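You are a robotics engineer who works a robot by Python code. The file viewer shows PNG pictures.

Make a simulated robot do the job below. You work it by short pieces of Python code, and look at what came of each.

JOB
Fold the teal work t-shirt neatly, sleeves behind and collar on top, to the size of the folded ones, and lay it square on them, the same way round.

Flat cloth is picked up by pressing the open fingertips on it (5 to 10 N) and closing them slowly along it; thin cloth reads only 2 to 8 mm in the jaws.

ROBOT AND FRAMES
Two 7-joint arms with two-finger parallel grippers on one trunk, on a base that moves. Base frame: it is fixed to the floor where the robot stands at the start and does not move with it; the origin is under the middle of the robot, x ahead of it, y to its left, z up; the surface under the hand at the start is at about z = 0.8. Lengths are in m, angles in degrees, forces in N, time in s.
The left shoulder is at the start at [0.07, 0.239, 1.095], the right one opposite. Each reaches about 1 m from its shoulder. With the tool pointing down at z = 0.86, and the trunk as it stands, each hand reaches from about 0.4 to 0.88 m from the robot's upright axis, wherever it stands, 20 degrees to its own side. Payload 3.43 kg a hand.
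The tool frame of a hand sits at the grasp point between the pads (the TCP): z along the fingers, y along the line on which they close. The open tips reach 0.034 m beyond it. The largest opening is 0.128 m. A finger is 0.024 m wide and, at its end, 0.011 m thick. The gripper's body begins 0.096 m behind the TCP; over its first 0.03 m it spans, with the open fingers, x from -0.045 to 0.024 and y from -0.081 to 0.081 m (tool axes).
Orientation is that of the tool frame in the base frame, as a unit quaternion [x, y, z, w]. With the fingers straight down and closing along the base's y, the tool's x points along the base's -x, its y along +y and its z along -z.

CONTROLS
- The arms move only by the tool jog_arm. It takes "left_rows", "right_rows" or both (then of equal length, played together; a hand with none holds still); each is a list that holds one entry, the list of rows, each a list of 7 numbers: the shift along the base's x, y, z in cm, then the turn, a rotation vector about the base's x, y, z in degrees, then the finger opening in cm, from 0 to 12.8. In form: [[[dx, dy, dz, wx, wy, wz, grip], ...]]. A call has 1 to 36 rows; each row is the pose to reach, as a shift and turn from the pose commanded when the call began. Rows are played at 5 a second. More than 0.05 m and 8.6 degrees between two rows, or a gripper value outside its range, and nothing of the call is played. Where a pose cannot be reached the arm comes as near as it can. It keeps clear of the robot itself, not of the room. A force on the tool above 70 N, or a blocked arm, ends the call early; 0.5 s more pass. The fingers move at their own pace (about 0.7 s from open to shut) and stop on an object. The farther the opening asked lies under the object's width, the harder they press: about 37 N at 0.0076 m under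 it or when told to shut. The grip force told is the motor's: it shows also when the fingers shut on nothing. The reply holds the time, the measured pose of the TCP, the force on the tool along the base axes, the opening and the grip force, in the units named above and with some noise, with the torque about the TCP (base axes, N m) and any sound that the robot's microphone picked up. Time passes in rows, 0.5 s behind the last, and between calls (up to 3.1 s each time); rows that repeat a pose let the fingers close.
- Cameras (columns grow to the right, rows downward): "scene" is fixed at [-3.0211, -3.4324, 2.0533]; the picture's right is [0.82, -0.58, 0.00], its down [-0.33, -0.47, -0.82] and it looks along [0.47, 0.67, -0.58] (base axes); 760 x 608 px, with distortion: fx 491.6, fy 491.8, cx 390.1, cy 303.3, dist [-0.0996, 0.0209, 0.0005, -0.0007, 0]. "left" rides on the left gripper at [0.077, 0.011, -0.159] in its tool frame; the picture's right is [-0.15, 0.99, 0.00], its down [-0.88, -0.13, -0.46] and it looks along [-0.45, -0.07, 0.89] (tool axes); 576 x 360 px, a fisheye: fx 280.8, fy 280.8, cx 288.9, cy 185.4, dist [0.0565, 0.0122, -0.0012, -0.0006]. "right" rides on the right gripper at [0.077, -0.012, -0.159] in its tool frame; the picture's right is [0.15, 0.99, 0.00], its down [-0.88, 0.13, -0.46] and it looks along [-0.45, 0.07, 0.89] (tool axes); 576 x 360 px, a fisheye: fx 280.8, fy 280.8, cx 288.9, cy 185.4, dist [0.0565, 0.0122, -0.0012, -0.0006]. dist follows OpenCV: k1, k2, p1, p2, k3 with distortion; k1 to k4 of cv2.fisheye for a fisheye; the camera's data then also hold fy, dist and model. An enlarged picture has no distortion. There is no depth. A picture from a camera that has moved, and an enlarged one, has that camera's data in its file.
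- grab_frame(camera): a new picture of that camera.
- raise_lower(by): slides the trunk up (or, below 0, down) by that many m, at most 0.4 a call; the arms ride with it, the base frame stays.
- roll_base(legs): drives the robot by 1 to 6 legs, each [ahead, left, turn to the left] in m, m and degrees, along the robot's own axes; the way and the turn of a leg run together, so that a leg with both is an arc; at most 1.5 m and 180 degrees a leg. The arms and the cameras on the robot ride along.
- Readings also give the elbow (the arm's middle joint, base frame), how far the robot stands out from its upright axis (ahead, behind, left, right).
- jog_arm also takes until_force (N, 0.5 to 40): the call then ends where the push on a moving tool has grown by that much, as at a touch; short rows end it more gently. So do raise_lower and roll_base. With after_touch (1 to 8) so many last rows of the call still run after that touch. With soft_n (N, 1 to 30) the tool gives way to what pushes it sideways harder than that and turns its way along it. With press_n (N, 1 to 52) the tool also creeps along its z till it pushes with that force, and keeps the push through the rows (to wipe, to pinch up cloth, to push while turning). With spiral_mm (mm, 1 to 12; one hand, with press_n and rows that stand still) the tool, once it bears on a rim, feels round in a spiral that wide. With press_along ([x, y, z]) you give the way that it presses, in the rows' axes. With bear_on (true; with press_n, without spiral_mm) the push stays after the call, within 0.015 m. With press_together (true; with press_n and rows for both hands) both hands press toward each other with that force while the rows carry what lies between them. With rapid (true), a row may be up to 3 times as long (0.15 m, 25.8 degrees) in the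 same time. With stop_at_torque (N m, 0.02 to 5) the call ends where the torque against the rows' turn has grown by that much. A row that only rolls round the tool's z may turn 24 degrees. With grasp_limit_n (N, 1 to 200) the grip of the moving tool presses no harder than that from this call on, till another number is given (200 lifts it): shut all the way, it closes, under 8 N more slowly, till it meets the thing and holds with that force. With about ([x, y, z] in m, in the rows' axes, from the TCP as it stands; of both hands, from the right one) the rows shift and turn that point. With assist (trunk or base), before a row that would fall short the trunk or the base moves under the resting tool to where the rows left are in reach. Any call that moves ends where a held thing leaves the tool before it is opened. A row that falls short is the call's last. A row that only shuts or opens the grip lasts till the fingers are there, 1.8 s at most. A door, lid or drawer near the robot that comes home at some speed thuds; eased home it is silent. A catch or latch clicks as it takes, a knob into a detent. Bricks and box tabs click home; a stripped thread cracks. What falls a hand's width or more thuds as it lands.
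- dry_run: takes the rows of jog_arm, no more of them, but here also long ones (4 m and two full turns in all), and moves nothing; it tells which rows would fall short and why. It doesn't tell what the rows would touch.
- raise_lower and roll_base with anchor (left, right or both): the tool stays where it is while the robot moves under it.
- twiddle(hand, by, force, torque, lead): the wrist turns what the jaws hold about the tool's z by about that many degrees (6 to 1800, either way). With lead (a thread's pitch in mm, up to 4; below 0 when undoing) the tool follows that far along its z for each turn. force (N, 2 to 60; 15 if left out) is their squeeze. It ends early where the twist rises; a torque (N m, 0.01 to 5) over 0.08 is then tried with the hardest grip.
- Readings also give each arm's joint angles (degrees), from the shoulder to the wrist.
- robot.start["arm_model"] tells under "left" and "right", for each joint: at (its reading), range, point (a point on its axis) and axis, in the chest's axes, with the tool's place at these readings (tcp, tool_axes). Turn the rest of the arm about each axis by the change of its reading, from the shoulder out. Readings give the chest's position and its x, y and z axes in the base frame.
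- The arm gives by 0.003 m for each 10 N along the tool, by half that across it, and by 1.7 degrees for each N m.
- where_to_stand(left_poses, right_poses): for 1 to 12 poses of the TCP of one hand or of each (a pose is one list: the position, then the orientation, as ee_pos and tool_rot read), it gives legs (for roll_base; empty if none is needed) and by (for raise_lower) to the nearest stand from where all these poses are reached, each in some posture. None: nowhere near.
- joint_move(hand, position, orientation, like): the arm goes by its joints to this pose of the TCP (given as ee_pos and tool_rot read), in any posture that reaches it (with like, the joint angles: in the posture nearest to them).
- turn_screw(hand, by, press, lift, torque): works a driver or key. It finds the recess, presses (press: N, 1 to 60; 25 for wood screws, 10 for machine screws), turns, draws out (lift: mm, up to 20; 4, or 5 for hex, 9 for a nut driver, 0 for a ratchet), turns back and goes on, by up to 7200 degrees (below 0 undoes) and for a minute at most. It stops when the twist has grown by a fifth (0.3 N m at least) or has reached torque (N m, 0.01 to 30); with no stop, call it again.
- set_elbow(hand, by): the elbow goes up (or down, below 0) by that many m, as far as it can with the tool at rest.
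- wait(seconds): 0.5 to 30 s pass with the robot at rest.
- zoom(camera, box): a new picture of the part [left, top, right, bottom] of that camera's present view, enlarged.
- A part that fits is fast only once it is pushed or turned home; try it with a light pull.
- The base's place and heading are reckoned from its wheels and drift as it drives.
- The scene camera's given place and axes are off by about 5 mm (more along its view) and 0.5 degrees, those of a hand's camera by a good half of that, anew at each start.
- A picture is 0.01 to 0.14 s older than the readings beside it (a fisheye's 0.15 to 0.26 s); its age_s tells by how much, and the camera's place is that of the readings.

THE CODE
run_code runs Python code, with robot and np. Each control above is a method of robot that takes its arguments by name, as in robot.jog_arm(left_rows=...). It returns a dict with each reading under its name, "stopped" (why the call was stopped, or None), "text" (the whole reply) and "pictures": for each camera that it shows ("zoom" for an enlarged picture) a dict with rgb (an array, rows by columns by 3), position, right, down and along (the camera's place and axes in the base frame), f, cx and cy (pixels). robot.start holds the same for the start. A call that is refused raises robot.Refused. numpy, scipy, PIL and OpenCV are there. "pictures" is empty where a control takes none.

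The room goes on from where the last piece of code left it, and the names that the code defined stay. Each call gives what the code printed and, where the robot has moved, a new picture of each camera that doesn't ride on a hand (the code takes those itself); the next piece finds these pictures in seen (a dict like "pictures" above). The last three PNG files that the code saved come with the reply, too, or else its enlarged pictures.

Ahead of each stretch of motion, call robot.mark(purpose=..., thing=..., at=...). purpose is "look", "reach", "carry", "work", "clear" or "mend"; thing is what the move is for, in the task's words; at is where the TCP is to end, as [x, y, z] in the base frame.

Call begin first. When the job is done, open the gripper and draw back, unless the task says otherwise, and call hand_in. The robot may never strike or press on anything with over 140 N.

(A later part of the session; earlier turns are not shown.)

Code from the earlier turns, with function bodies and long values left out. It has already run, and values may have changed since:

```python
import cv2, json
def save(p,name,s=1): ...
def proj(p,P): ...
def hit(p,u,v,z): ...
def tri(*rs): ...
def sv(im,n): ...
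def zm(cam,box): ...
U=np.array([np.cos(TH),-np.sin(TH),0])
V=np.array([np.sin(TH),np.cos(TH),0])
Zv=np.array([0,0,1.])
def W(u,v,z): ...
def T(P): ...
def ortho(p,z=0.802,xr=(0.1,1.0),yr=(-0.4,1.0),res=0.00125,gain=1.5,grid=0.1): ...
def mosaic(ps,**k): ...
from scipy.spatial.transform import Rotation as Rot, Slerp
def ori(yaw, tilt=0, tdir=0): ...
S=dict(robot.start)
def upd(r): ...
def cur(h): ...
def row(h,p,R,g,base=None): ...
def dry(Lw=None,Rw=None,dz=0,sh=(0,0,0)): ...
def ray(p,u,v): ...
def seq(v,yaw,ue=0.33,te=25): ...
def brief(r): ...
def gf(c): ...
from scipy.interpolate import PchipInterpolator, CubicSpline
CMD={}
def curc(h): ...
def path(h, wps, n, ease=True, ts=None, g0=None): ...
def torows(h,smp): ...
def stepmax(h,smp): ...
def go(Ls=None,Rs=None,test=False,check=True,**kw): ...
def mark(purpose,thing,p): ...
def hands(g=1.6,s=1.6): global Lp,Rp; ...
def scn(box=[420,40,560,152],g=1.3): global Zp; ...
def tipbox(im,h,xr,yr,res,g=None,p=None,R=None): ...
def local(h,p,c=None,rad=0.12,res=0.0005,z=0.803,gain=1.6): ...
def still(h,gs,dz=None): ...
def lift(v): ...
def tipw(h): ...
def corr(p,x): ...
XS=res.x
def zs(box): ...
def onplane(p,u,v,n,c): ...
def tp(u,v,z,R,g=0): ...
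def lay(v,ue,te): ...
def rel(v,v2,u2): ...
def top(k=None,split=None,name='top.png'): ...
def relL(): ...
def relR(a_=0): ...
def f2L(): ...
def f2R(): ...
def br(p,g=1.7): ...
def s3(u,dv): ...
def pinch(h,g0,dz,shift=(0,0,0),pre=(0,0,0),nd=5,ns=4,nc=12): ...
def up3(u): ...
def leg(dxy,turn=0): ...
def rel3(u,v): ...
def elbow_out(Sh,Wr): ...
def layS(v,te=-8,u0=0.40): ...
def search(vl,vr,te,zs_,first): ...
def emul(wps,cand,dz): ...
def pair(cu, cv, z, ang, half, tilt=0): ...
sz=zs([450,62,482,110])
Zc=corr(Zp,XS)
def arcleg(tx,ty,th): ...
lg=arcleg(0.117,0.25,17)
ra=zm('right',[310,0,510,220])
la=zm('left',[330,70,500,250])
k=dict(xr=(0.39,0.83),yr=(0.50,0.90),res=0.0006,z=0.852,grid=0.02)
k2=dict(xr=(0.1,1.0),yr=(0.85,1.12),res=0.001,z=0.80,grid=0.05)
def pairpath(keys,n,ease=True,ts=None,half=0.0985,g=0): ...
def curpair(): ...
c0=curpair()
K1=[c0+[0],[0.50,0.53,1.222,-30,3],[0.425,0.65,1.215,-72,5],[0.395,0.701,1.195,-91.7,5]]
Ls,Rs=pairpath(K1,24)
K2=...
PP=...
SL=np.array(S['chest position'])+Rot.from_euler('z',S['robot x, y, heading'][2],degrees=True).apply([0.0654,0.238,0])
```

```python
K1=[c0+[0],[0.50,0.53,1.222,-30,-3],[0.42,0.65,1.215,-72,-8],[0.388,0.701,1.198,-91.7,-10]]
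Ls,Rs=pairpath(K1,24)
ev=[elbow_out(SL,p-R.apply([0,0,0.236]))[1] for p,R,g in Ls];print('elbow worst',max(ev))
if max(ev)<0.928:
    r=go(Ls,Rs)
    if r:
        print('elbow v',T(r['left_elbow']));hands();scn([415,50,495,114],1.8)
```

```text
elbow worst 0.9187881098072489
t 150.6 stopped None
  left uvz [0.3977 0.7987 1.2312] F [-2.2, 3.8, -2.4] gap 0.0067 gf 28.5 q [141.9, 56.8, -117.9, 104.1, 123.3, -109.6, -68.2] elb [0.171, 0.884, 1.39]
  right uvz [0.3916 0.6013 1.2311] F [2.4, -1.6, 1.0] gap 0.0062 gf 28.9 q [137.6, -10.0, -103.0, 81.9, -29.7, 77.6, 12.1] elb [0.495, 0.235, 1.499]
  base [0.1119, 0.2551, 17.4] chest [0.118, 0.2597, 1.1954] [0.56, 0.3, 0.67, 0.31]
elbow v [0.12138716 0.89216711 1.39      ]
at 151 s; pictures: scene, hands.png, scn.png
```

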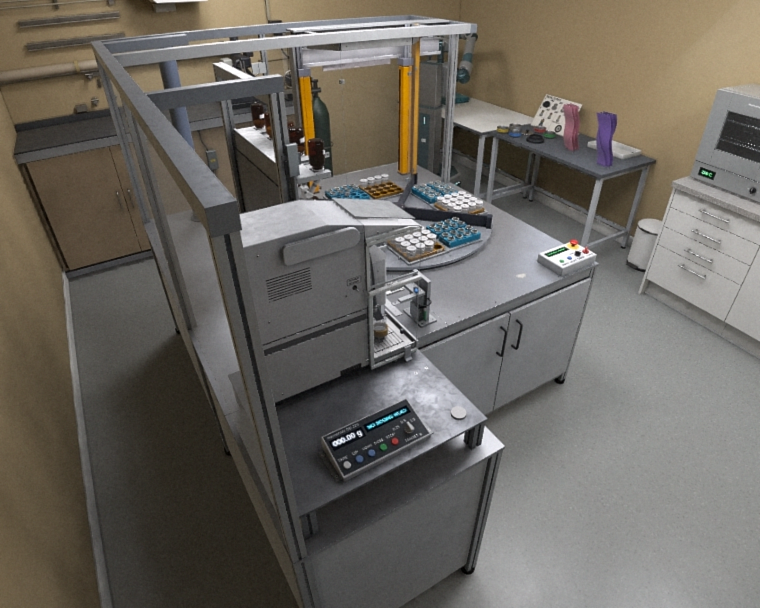

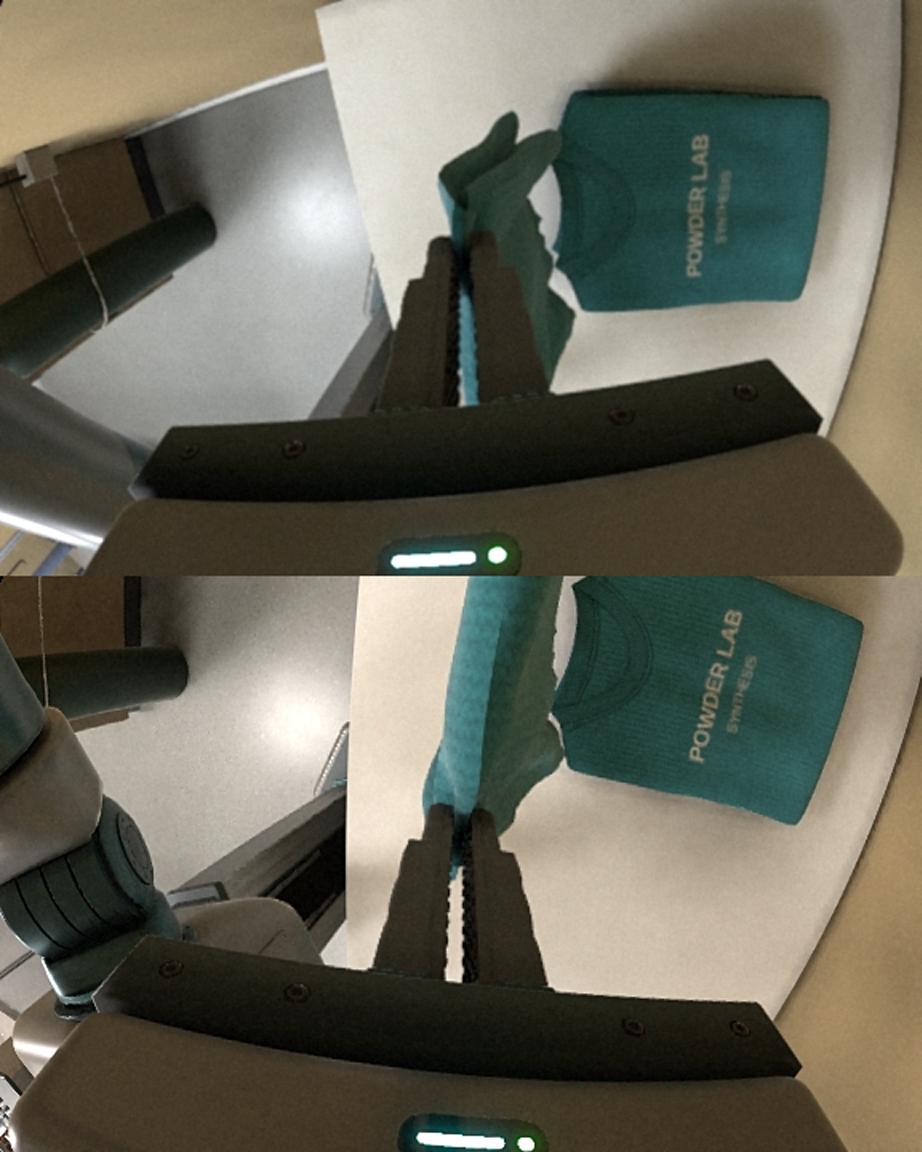

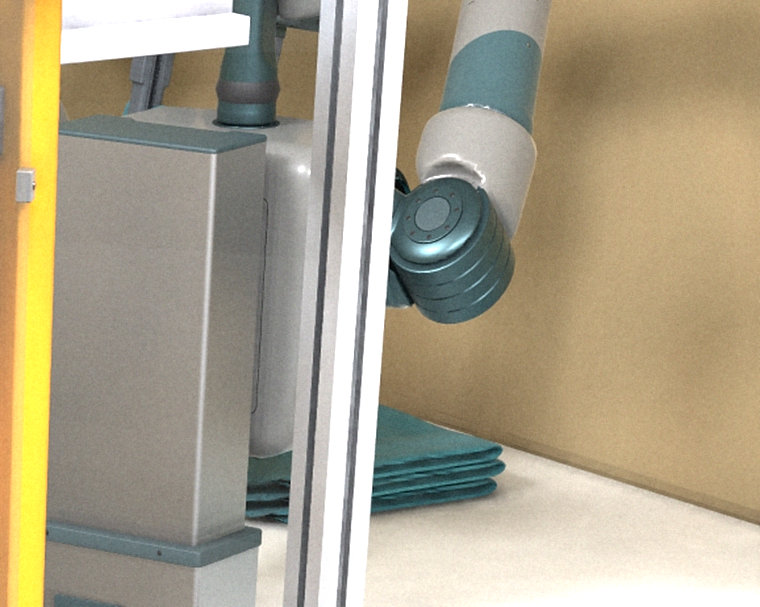

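```python
la=zm('left',[260,40,420,250]);ra=zm('right',[250,0,420,170])
sv(np.hstack([cv2.resize(br(q,2.0),None,fx=1.2,fy=1.2) for q in(la,ra)]),'a.png')
k=dict(xr=(0.33,0.55),yr=(0.50,0.90),res=0.0006,z=0.885,grid=0.02)
sv(np.vstack([ortho(la,gain=2.0,**k),ortho(ra,gain=2.0,**k)]),'b.png')
print(T(tri(ray(Lp,573/1.6,317/1.6),ray(Rp,563/1.6,(757-576)/1.6))[0]))
```

```text
[0.44390048 0.59357076 0.91116437]
at 151 s; pictures: a.png, b.png
```

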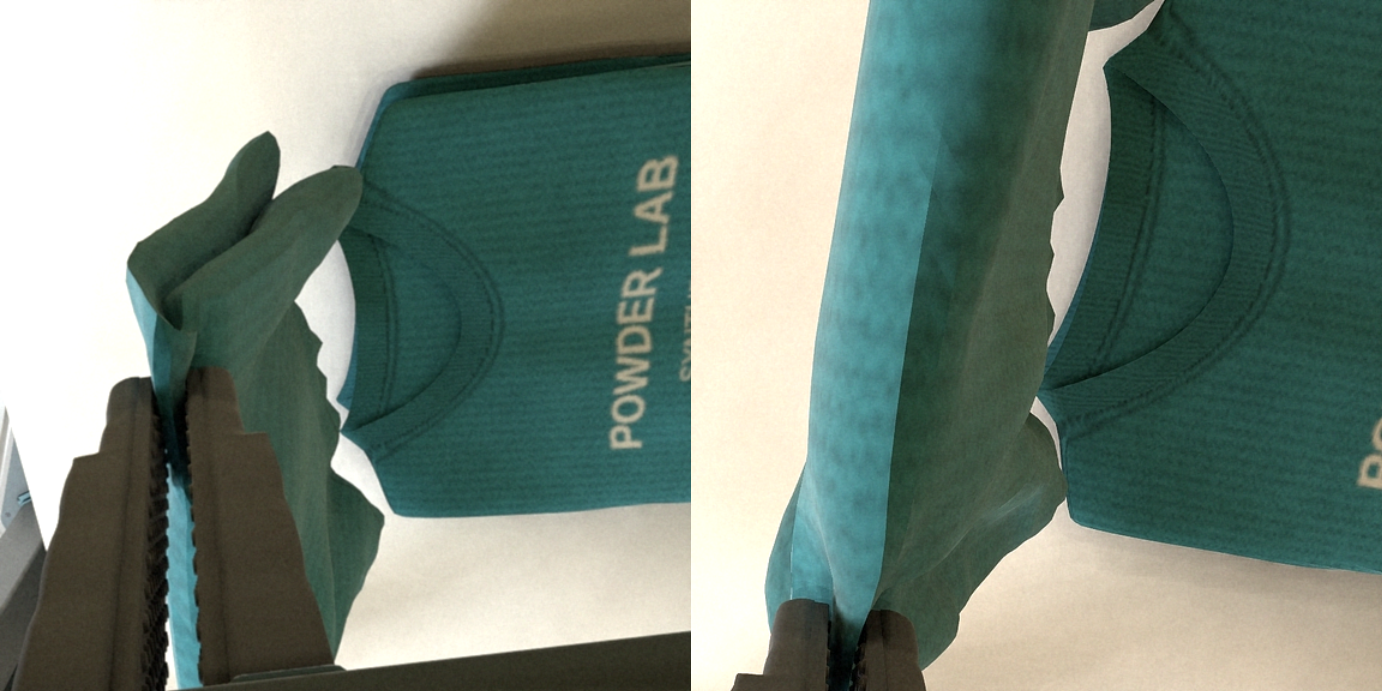

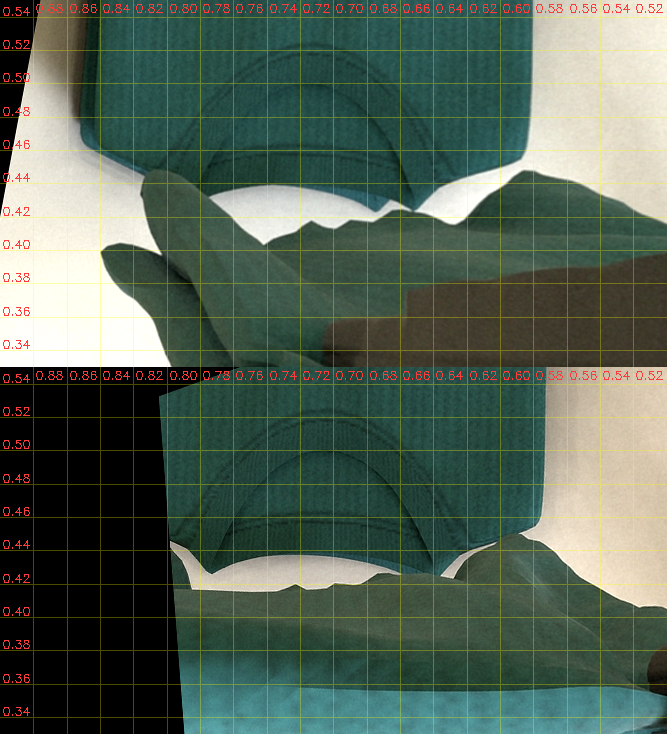

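```python
K2=[[0.388,0.701,1.198,-91.7,-10],[0.379,0.701,1.165,-91.7,-10],[0.395,0.701,1.143,-91.7,-10],[0.45,0.70,1.138,-91.7,-10],[0.505,0.70,1.126,-91.7,-10],[0.572,0.699,1.073,-91.7,-9],[0.65,0.698,0.994,-91.7,-8],[0.718,0.697,0.919,-91.7,-6],[0.748,0.6965,0.878,-91.7,-4]]
Ls,Rs=pairpath(K2,30)
ev=[elbow_out(SL,p-R.apply([0,0,0.236]))[1] for p,R,g in Ls];print('elbow worst',max(ev))
if max(ev)<0.93:
    r=go(Ls,Rs)
    if r:
        hands();scn([425,85,475,125],1.8)
        k=dict(xr=(0.35,0.85),yr=(0.50,0.90),res=0.0007,z=0.872,grid=0.02)
        la=zm('left',[60,0,400,270]);ra=zm('right',[60,0,400,270])
        sv(np.hstack([ortho(la,gain=1.8,**k),ortho(ra,gain=2.0,**k)]),'a.png')
```

```text
elbow worst 0.9261670444530311
t 157.3 stopped None
  left uvz [0.7542 0.7946 0.9136] F [-3.5, 3.5, 1.4] gap 0.007 gf 29.0 q [94.3, 17.4, -116.1, 39.8, 111.6, -81.7, -93.3] elb [0.478, 0.726, 1.213]
  right uvz [0.7473 0.5977 0.9137] F [1.2, -2.8, 7.2] gap 0.0064 gf 29.5 q [97.3, -10.1, -122.9, 42.3, -54.8, 74.9, -22.9] elb [0.619, 0.271, 1.231]
  base [0.1118, 0.2551, 17.4] chest [0.1194, 0.2587, 1.1954] [0.88, 0.3, 0.42, 0.31]
at 158 s; pictures: scene, hands.png, scn.png, a.png
```

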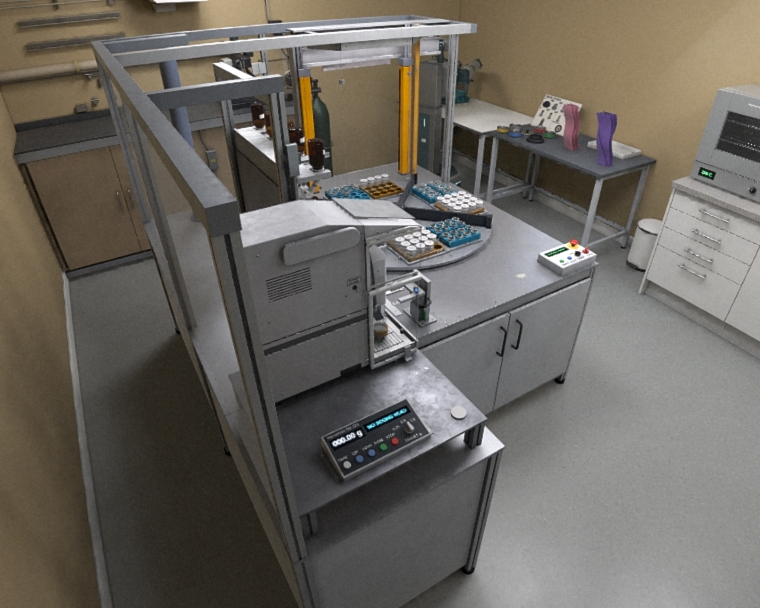

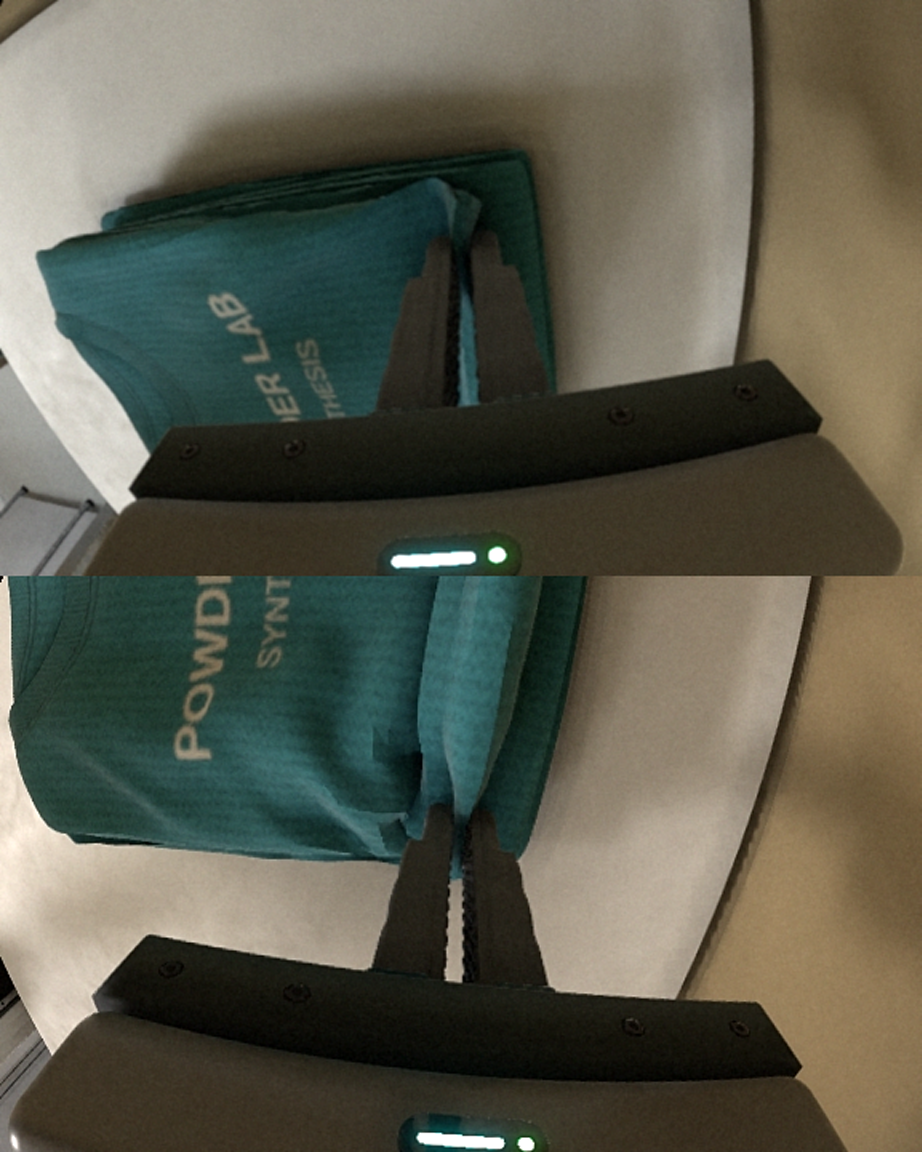

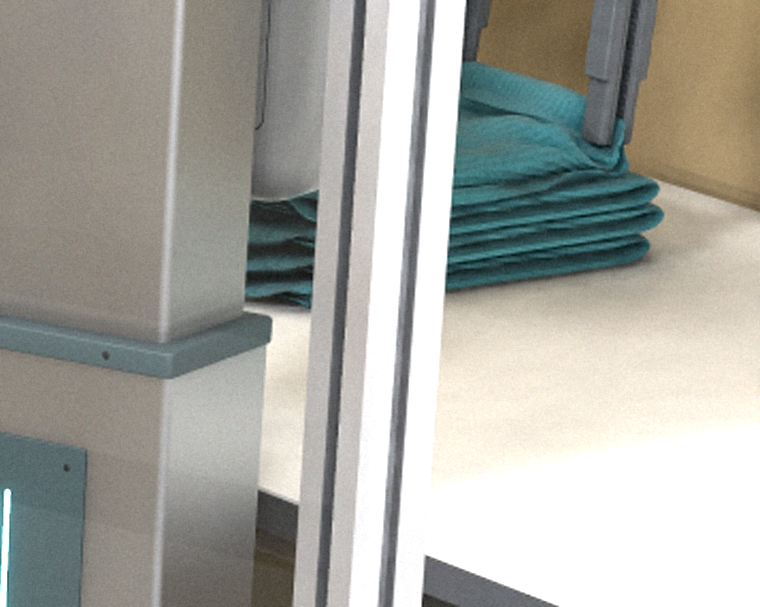

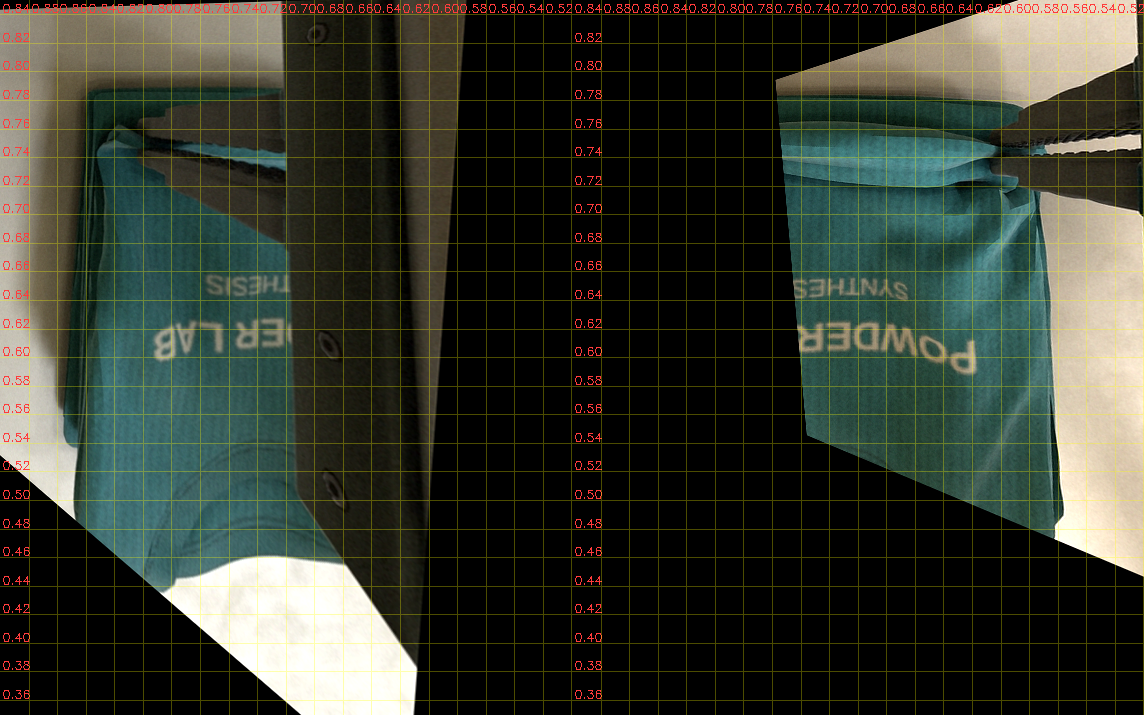

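```python
la=zm('left',[0,90,200,300]);ra=zm('right',[0,0,200,200])
sv(np.hstack([cv2.resize(br(q,2.4),None,fx=1.3,fy=1.3) for q in(la,ra)]),'a.png')
k=dict(xr=(0.35,0.85),yr=(0.50,0.90),res=0.0007,z=0.865,grid=0.05)
sv(np.hstack([ortho(la,gain=2.2,**k),ortho(ra,gain=2.4,**k)]),'b.png')
sv(br(zs([438,90,470,108]),2.2),'c.png')
```

```text
at 158 s; pictures: a.png, b.png, c.png
```

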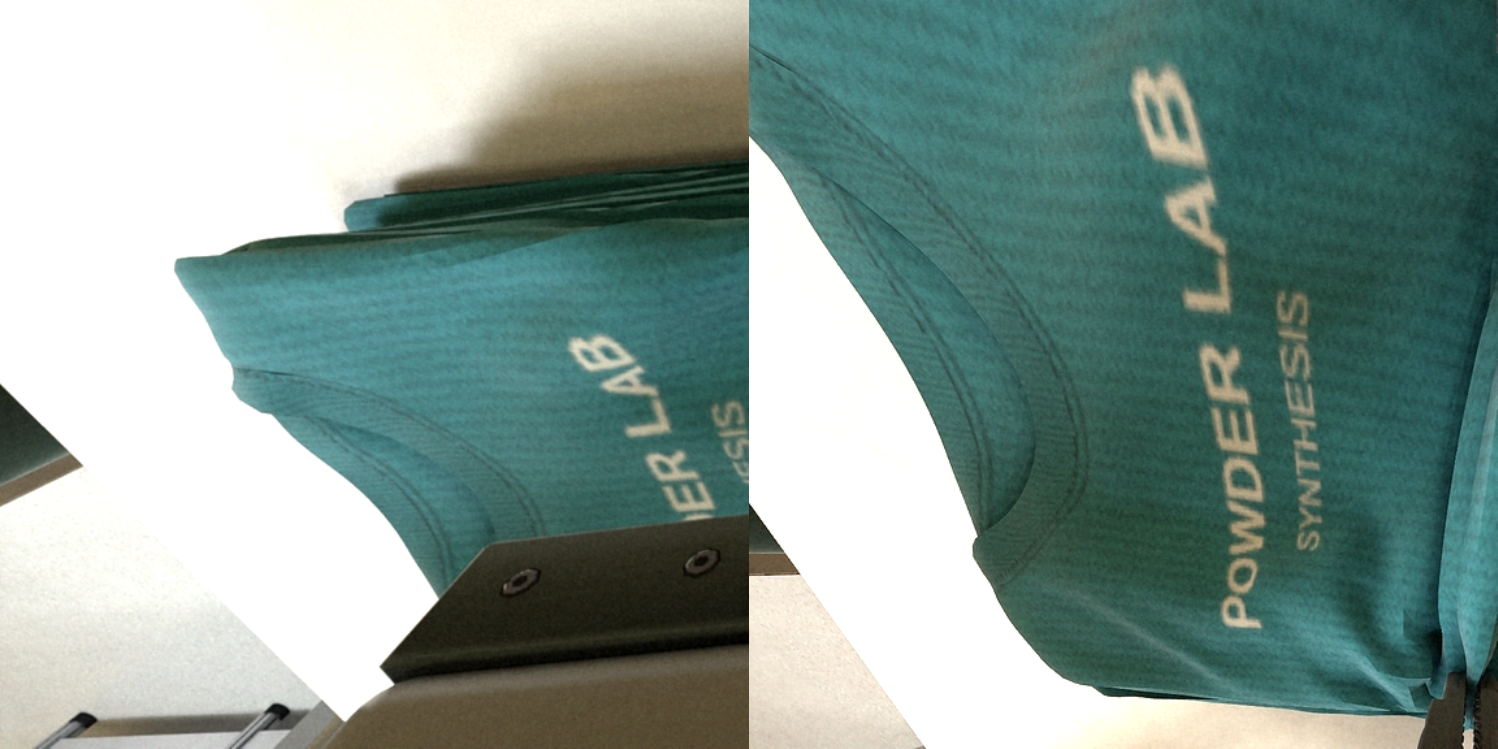

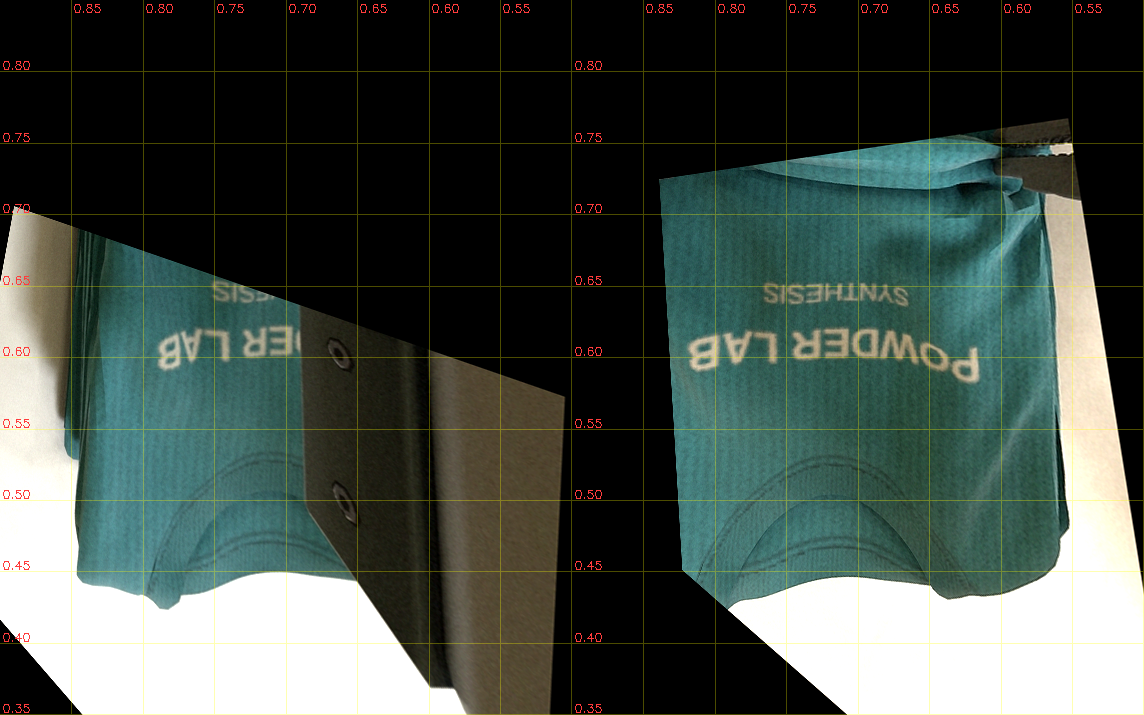

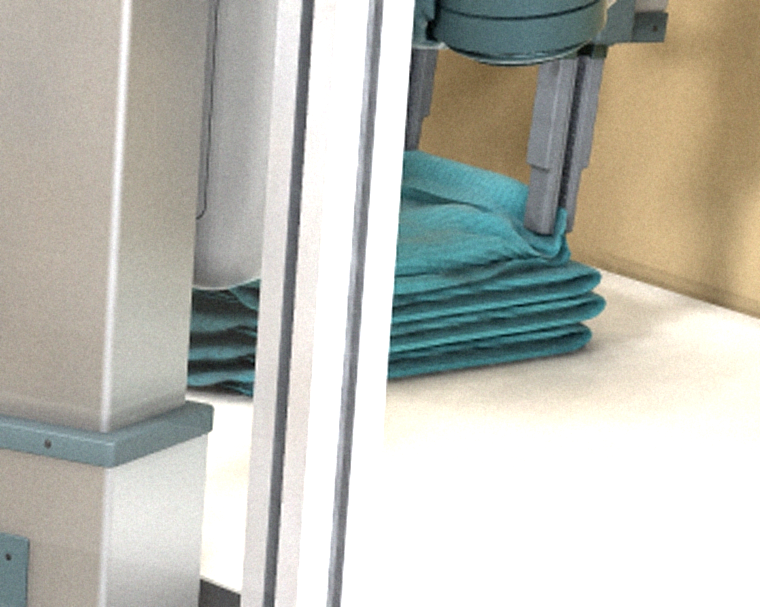

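```python
def opn(h):
    t0=T(tipw(h));out=[]
    for i in range(1,9):
        t=i/8;g=0.9+(4.6-0.9)*t
        out.append(tp(t0[0]+(g-0.7)/200+0.002*t,t0[1],t0[2]+0.001*t,ori(-91.7,4*(1-t),178.3),g))
    return out
Ls,Rs=opn('left'),opn('right')
mark('clear','folded teal work t-shirt',Ls[-1][0])
r=go(Ls,Rs)
if r: hands();sv(br(zs([438,90,470,108]),2.2),'c.png')
```

```text
t 160.1 stopped None
  left uvz [0.7754 0.7945 0.9147] F [-1.6, 4.1, -1.2] gap 0.0462 gf 0.0 q [94.5, 16.3, -117.7, 37.9, 113.9, -77.6, -94.5] elb [0.4821, 0.72, 1.214]
  right uvz [0.7675 0.5977 0.9139] F [1.9, -2.1, 2.3] gap 0.0454 gf 0.5 q [97.2, -10.4, -123.1, 41.3, -58.5, 73.8, -22.5] elb [0.618, 0.273, 1.231]
  base [0.1119, 0.2551, 17.4] chest [0.1207, 0.2593, 1.196] [0.89, 0.3, 0.42, 0.31]
at 160 s; pictures: scene, hands.png, c.png
```

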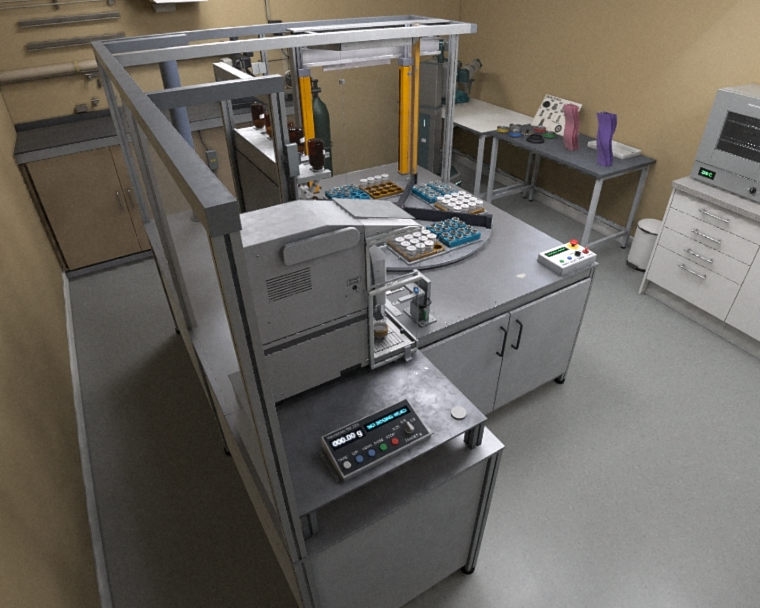

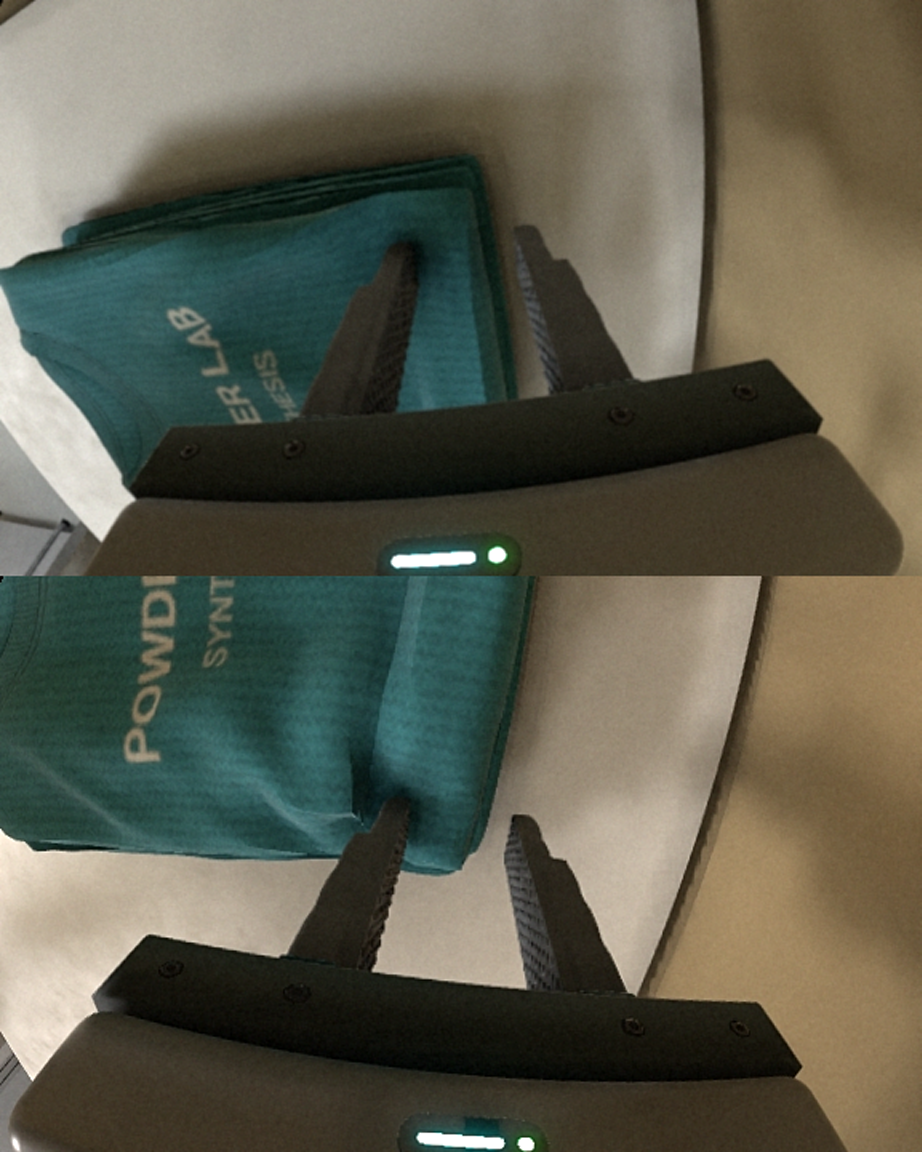

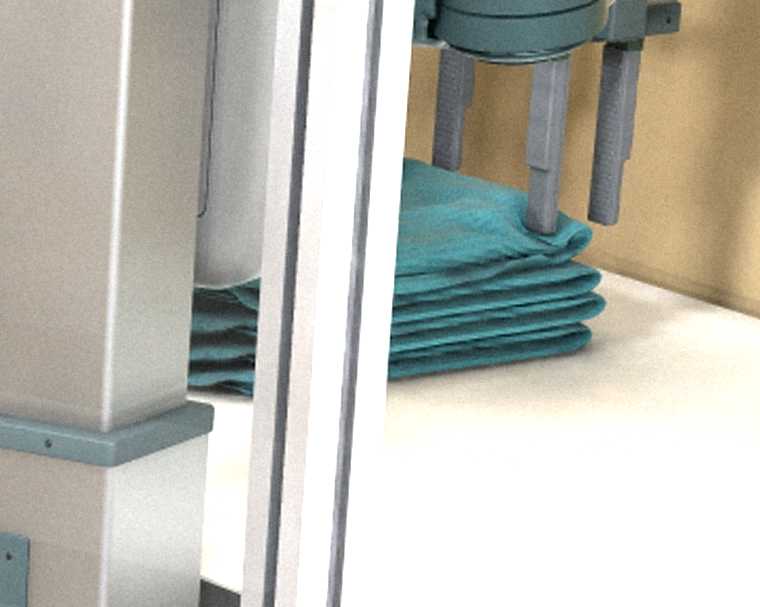

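```python
mark('work','folded teal work t-shirt',curc('left')[0]-0.015*Zv)
dzs=[-0.003,-0.005,-0.006,-0.006,-0.006,-0.006,-0.006,-0.006]
r=go(still('left',[4.6]*8,dzs),still('right',[4.6]*8,[d_*1.6 for d_ in dzs]),press_n=8)
sv(br(zs([438,90,470,108]),2.2),'b.png')
tl,tr=T(tipw('left')),T(tipw('right'));print(tl,tr)
Ls=path('left',[tp(tl[0]-0.002,tl[1],tl[2]+0.04,ori(-91.7),5),tp(0.71,0.79,1.01,ori(-91.7),8),tp(0.65,0.785,1.06,ori(-91.7),10)],11)
Rs=path('right',[tp(tr[0]-0.002,tr[1],tr[2]+0.04,ori(-91.7),5),tp(0.71,0.575,1.01,ori(-91.7),8),tp(0.65,0.555,1.06,ori(-91.7),10)],11)
print(max(elbow_out(SL,p-R.apply([0,0,0.236]))[1] for p,R,g in Ls))
mark('clear','folded teal work t-shirt',Ls[-1][0])
r=go(Ls,Rs)
if r: hands();sv(br(zs([438,90,470,108]),2.2),'c.png')
```

```text
t 162.1 stopped None
  left uvz [0.7753 0.7948 0.9001] F [-0.8, 5.3, 7.7] gap 0.0459 gf 0.0 q [92.8, 15.6, -117.0, 35.7, 113.2, -77.4, -95.6] elb [0.485, 0.715, 1.202]
  right uvz [0.7674 0.5972 0.9042] F [2.7, -2.6, 6.0] gap 0.0454 gf 0.0 q [96.2, -10.6, -123.2, 40.5, -58.8, 73.3, -22.9] elb [0.618, 0.274, 1.223]
  base [0.1119, 0.2551, 17.4] chest [0.1195, 0.2584, 1.1961] [0.89, 0.3, 0.41, 0.31]
[0.77509998 0.79486537 0.86610088] [0.76721701 0.59721286 0.87020034]
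0.8563404990595771
t 165.6 stopped None
  left uvz [0.6489 0.7851 1.0895] F [-1.3, 4.5, -1.7] gap 0.0994 gf 0.5 q [116.8, 36.1, -117.0, 78.1, 113.3, -84.3, -76.5] elb [0.356, 0.823, 1.347]
  right uvz [0.65   0.5545 1.092 ] F [2.6, -2.5, 2.3] gap 0.1005 gf 0.0 q [120.6, -0.4, -116.7, 76.8, -53.2, 74.9, -3.0] elb [0.603, 0.192, 1.401]
  base [0.1119, 0.2551, 17.4] chest [0.1197, 0.2592, 1.1957] [0.77, 0.3, 0.56, 0.31]
at 166 s; pictures: scene, b.png, hands.png, c.png
```

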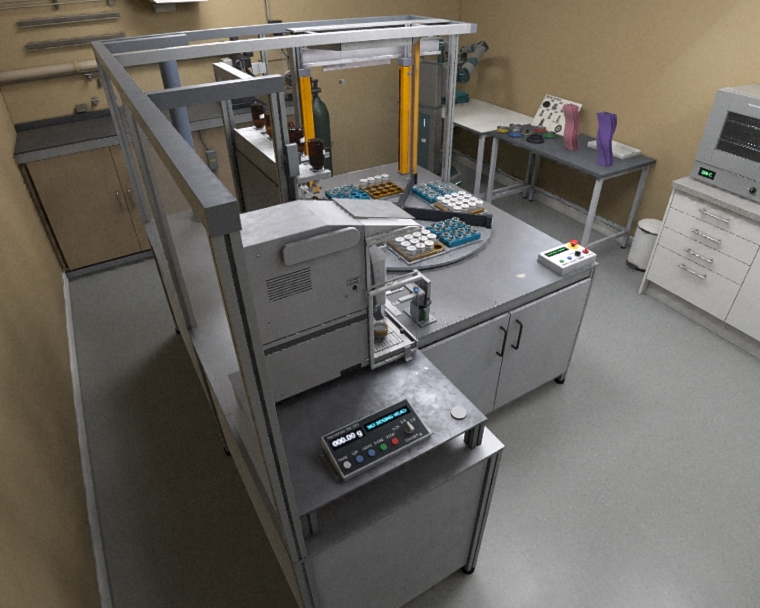

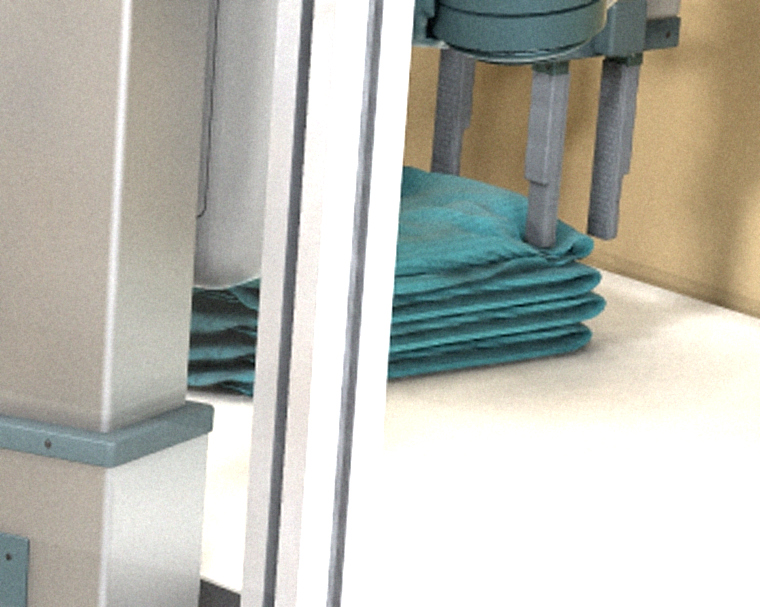

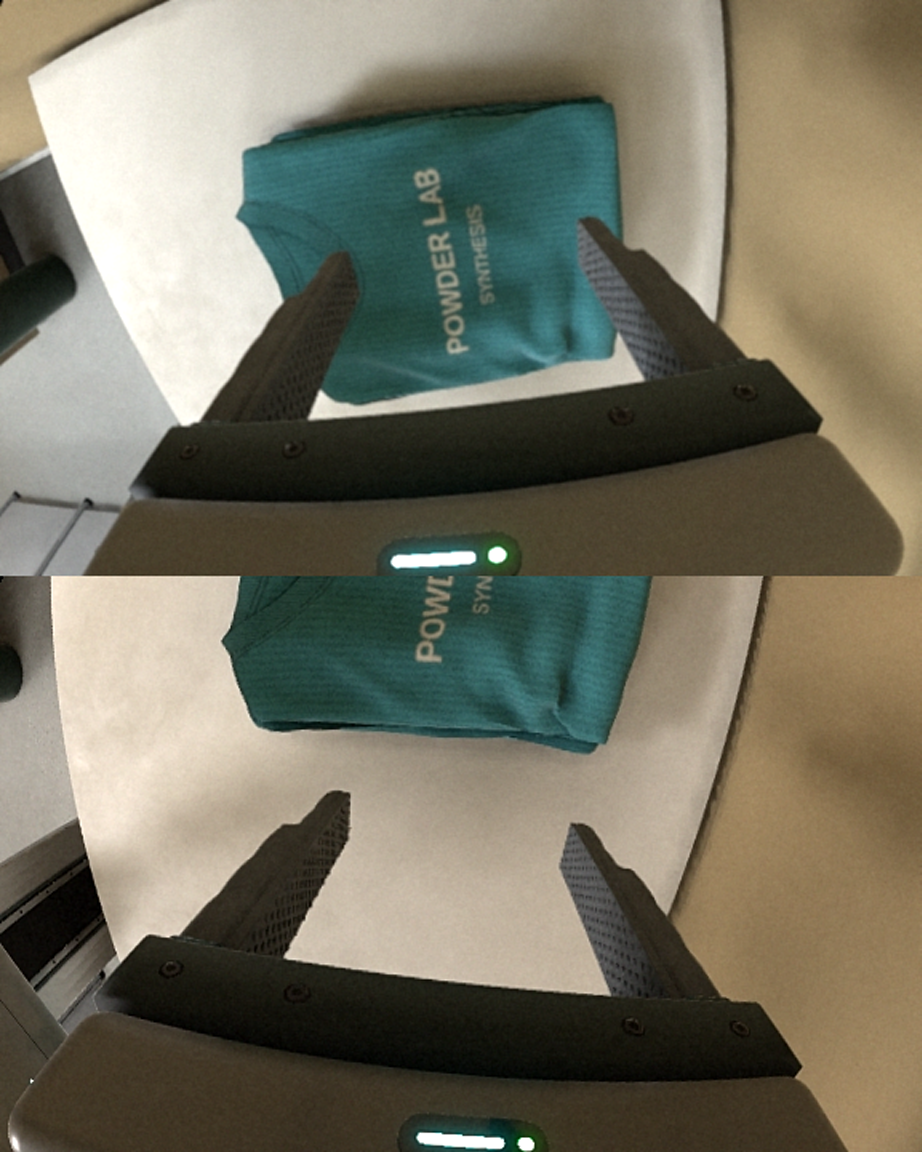

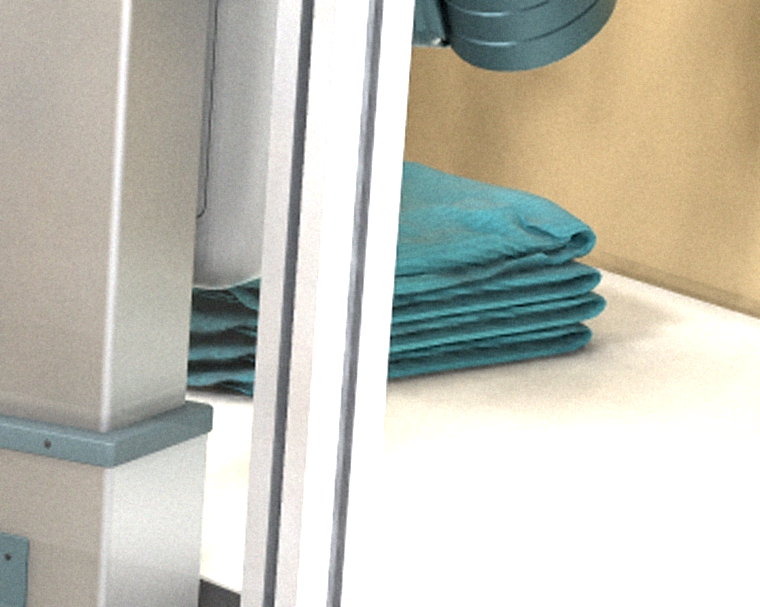

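```python
la=zm('left',[130,40,410,270]);ra=zm('right',[110,0,430,130])
k=dict(xr=(0.38,0.83),yr=(0.50,0.90),res=0.0006,z=0.876,grid=0.05)
old=[(0.428,0.769),(0.445,0.79),(0.464,0.84),(0.50,0.845),(0.68,0.832),(0.785,0.828),(0.775,0.56),(0.46,0.562),(0.443,0.61),(0.425,0.625),(0.442,0.70)]
ims=[]
for q,g_ in((la,1.9),(ra,2.2)):
    im=ortho(q,gain=g_,**k)
    cv2.polylines(im,[np.array([[(0.90-v)/0.0006,(0.83-u)/0.0006] for u,v in old]).astype(np.int32)],True,(255,0,255),1);ims.append(im)
sv(np.hstack(ims),'a.png')
sv(np.hstack([cv2.resize(br(q,g_),None,fx=1.3,fy=1.3) for q,g_ in((la,1.9),(ra,2.2))]),'b.png')
# heights by matching patches between the two views
def hmap(u,v):
    best=[]
    for z_ in np.arange(0.85,0.92,0.002):
        kk=dict(xr=(u-0.018,u+0.018),yr=(v-0.018,v+0.018),res=0.0006,z=z_,grid=0,gain=1.5)
        A=ortho(la,**kk).astype(float).mean(-1)[:58,:58];B=ortho(ra,**kk).astype(float).mean(-1)[:58,:58]
        if A.min()==0 or B.min()==0: continue
        A=cv2.GaussianBlur(A,(0,0),1)-cv2.GaussianBlur(A,(0,0),6);B=cv2.GaussianBlur(B,(0,0),1)-cv2.GaussianBlur(B,(0,0),6)
        best.append((cv2.matchTemplate(A.astype(np.float32),B[4:-4,:].astype(np.float32),cv2.TM_CCOEFF_NORMED).max(),z_))
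    return tuple(np.round(max(best),3)) if best else None
for u,v in((0.61,0.63),(0.61,0.68),(0.645,0.68),(0.645,0.72),(0.61,0.72),(0.52,0.68),(0.72,0.60),(0.46,0.63)): print(u,v,hmap(u,v))
```

```text
0.61 0.63 (np.float64(0.838), np.float64(0.894))
0.61 0.68 (np.float64(0.93), np.float64(0.878))
0.645 0.68 (np.float64(0.798), np.float64(0.878))
0.645 0.72 (np.float64(0.755), np.float64(0.88))
0.61 0.72 (np.float64(0.897), np.float64(0.88))
0.52 0.68 (np.float64(0.145), np.float64(0.92))
0.72 0.6 (np.float64(0.462), np.float64(0.884))
0.46 0.63 (np.float64(0.216), np.float64(0.894))
at 166 s; pictures: a.png, b.png
```

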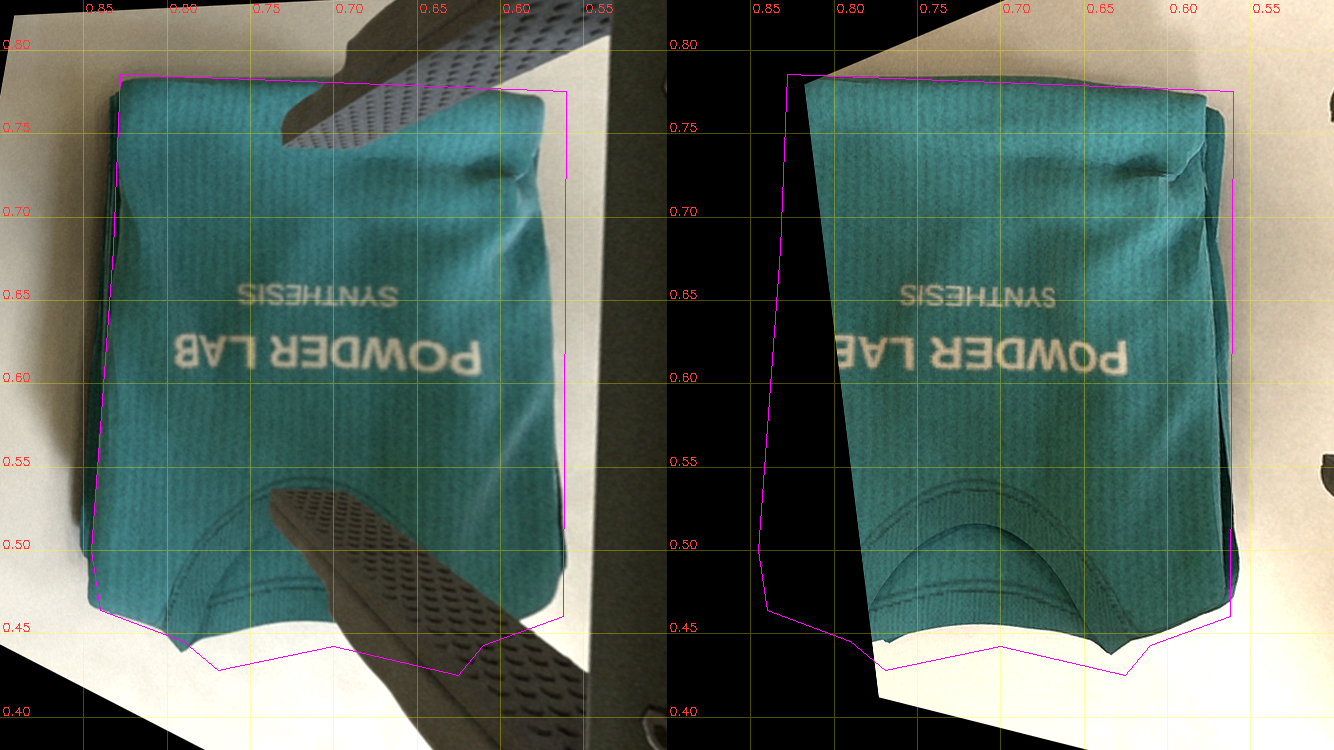

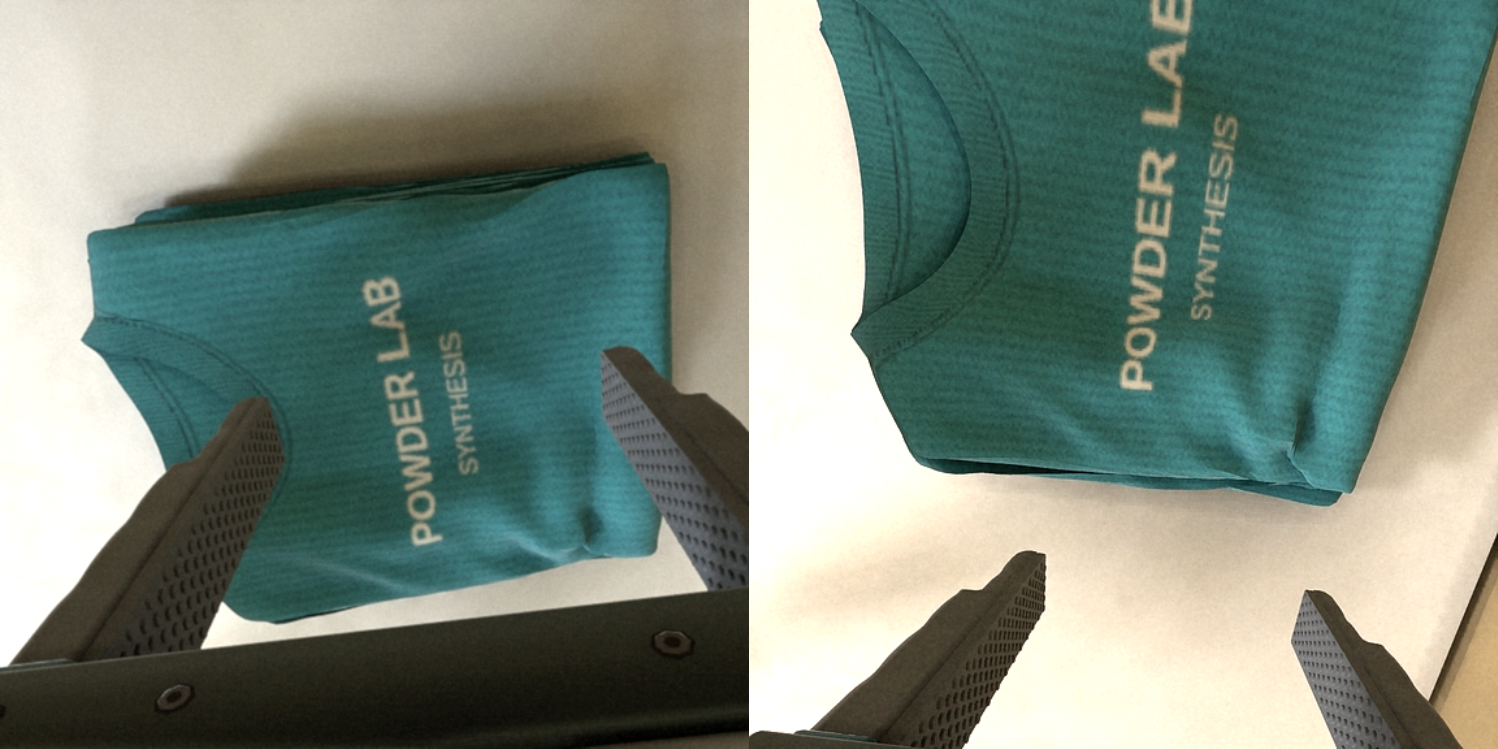

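```python
from scipy.ndimage import uniform_filter
la2=zm('left',[190,130,400,265]);ra2=zm('right',[130,0,410,120])
kk=dict(xr=(0.45,0.78),yr=(0.565,0.76),res=0.0006,grid=0,gain=1.5)
zz=np.arange(0.856,0.916,0.0015)
def hp(A):
    A=A.astype(np.float32).mean(-1);return cv2.GaussianBlur(A,(0,0),1.2)-cv2.GaussianBlur(A,(0,0),7)
bestall=None
for du in(-0.002,-0.001,0,0.001,0.002):
    C=[]
    for z_ in zz:
        q=dict(ra2);q['position']=np.array(ra2['position'])+du*U
        A=hp(ortho(la2,z=z_,**kk));B=hp(ortho(q,z=z_,**kk))
        w=33;C.append(uniform_filter(A*B,w)/np.sqrt(uniform_filter(A*A,w)*uniform_filter(B*B,w)+1e-6))
    C=np.array(C);sc_=np.median(C.max(0))
    if bestall is None or sc_>bestall[0]: bestall=(sc_,du,C)
print(bestall[:2]);C=bestall[2];H=zz[C.argmax(0)];M=C.max(0)
print('      '+' '.join('%5.2f'%v for v in np.arange(0.74,0.57,-0.02)))
for u in np.arange(0.76,0.455,-0.02):
    i=int((0.78-u)/0.0006);print('%.2f  '%u+' '.join(('%5.3f'%H[i,int((0.76-v)/0.0006)] if M[i,int((0.76-v)/0.0006)]>0.45 else '  .  ') for v in np.arange(0.74,0.57,-0.02)))
```

```text
(np.float32(0.65932274), 0.001)
       0.74  0.72  0.70  0.68  0.66  0.64  0.62  0.60  0.58
0.76  0.913   .     .     .     .     .   0.893 0.887   .  
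0.74  0.856   .     .   0.887 0.893 0.871 0.892 0.887   .  
0.72  0.878 0.878 0.880 0.907 0.893 0.896 0.898 0.890   .  
0.70  0.878 0.878 0.878 0.881 0.892 0.895 0.898 0.887   .  
0.68  0.880 0.881 0.878 0.878 0.893 0.898 0.898 0.887 0.872
0.66  0.883 0.880 0.878 0.878 0.884 0.896   .   0.889   .  
0.64  0.883 0.880 0.878 0.878 0.884 0.893 0.890 0.889   .  
0.62  0.883 0.880 0.878 0.878 0.883 0.892 0.895 0.887   .  
0.60  0.881 0.878 0.878 0.878 0.881 0.892 0.893 0.889 0.916
0.58  0.881 0.878 0.878 0.878   .   0.892 0.892 0.889 0.916
0.56  0.878 0.877 0.878 0.878   .   0.892 0.892 0.886 0.913
0.54  0.875 0.875 0.877 0.877   .   0.890 0.892 0.881 0.911
0.52    .     .     .     .     .   0.889 0.883 0.881 0.910
0.50    .     .     .     .     .     .   0.883 0.881 0.881
0.48    .     .     .     .     .     .     .   0.892 0.877
0.46    .   0.859   .     .     .     .     .     .   0.875
at 166 s; pictures: 328_zoom.png, 329_zoom.png
```

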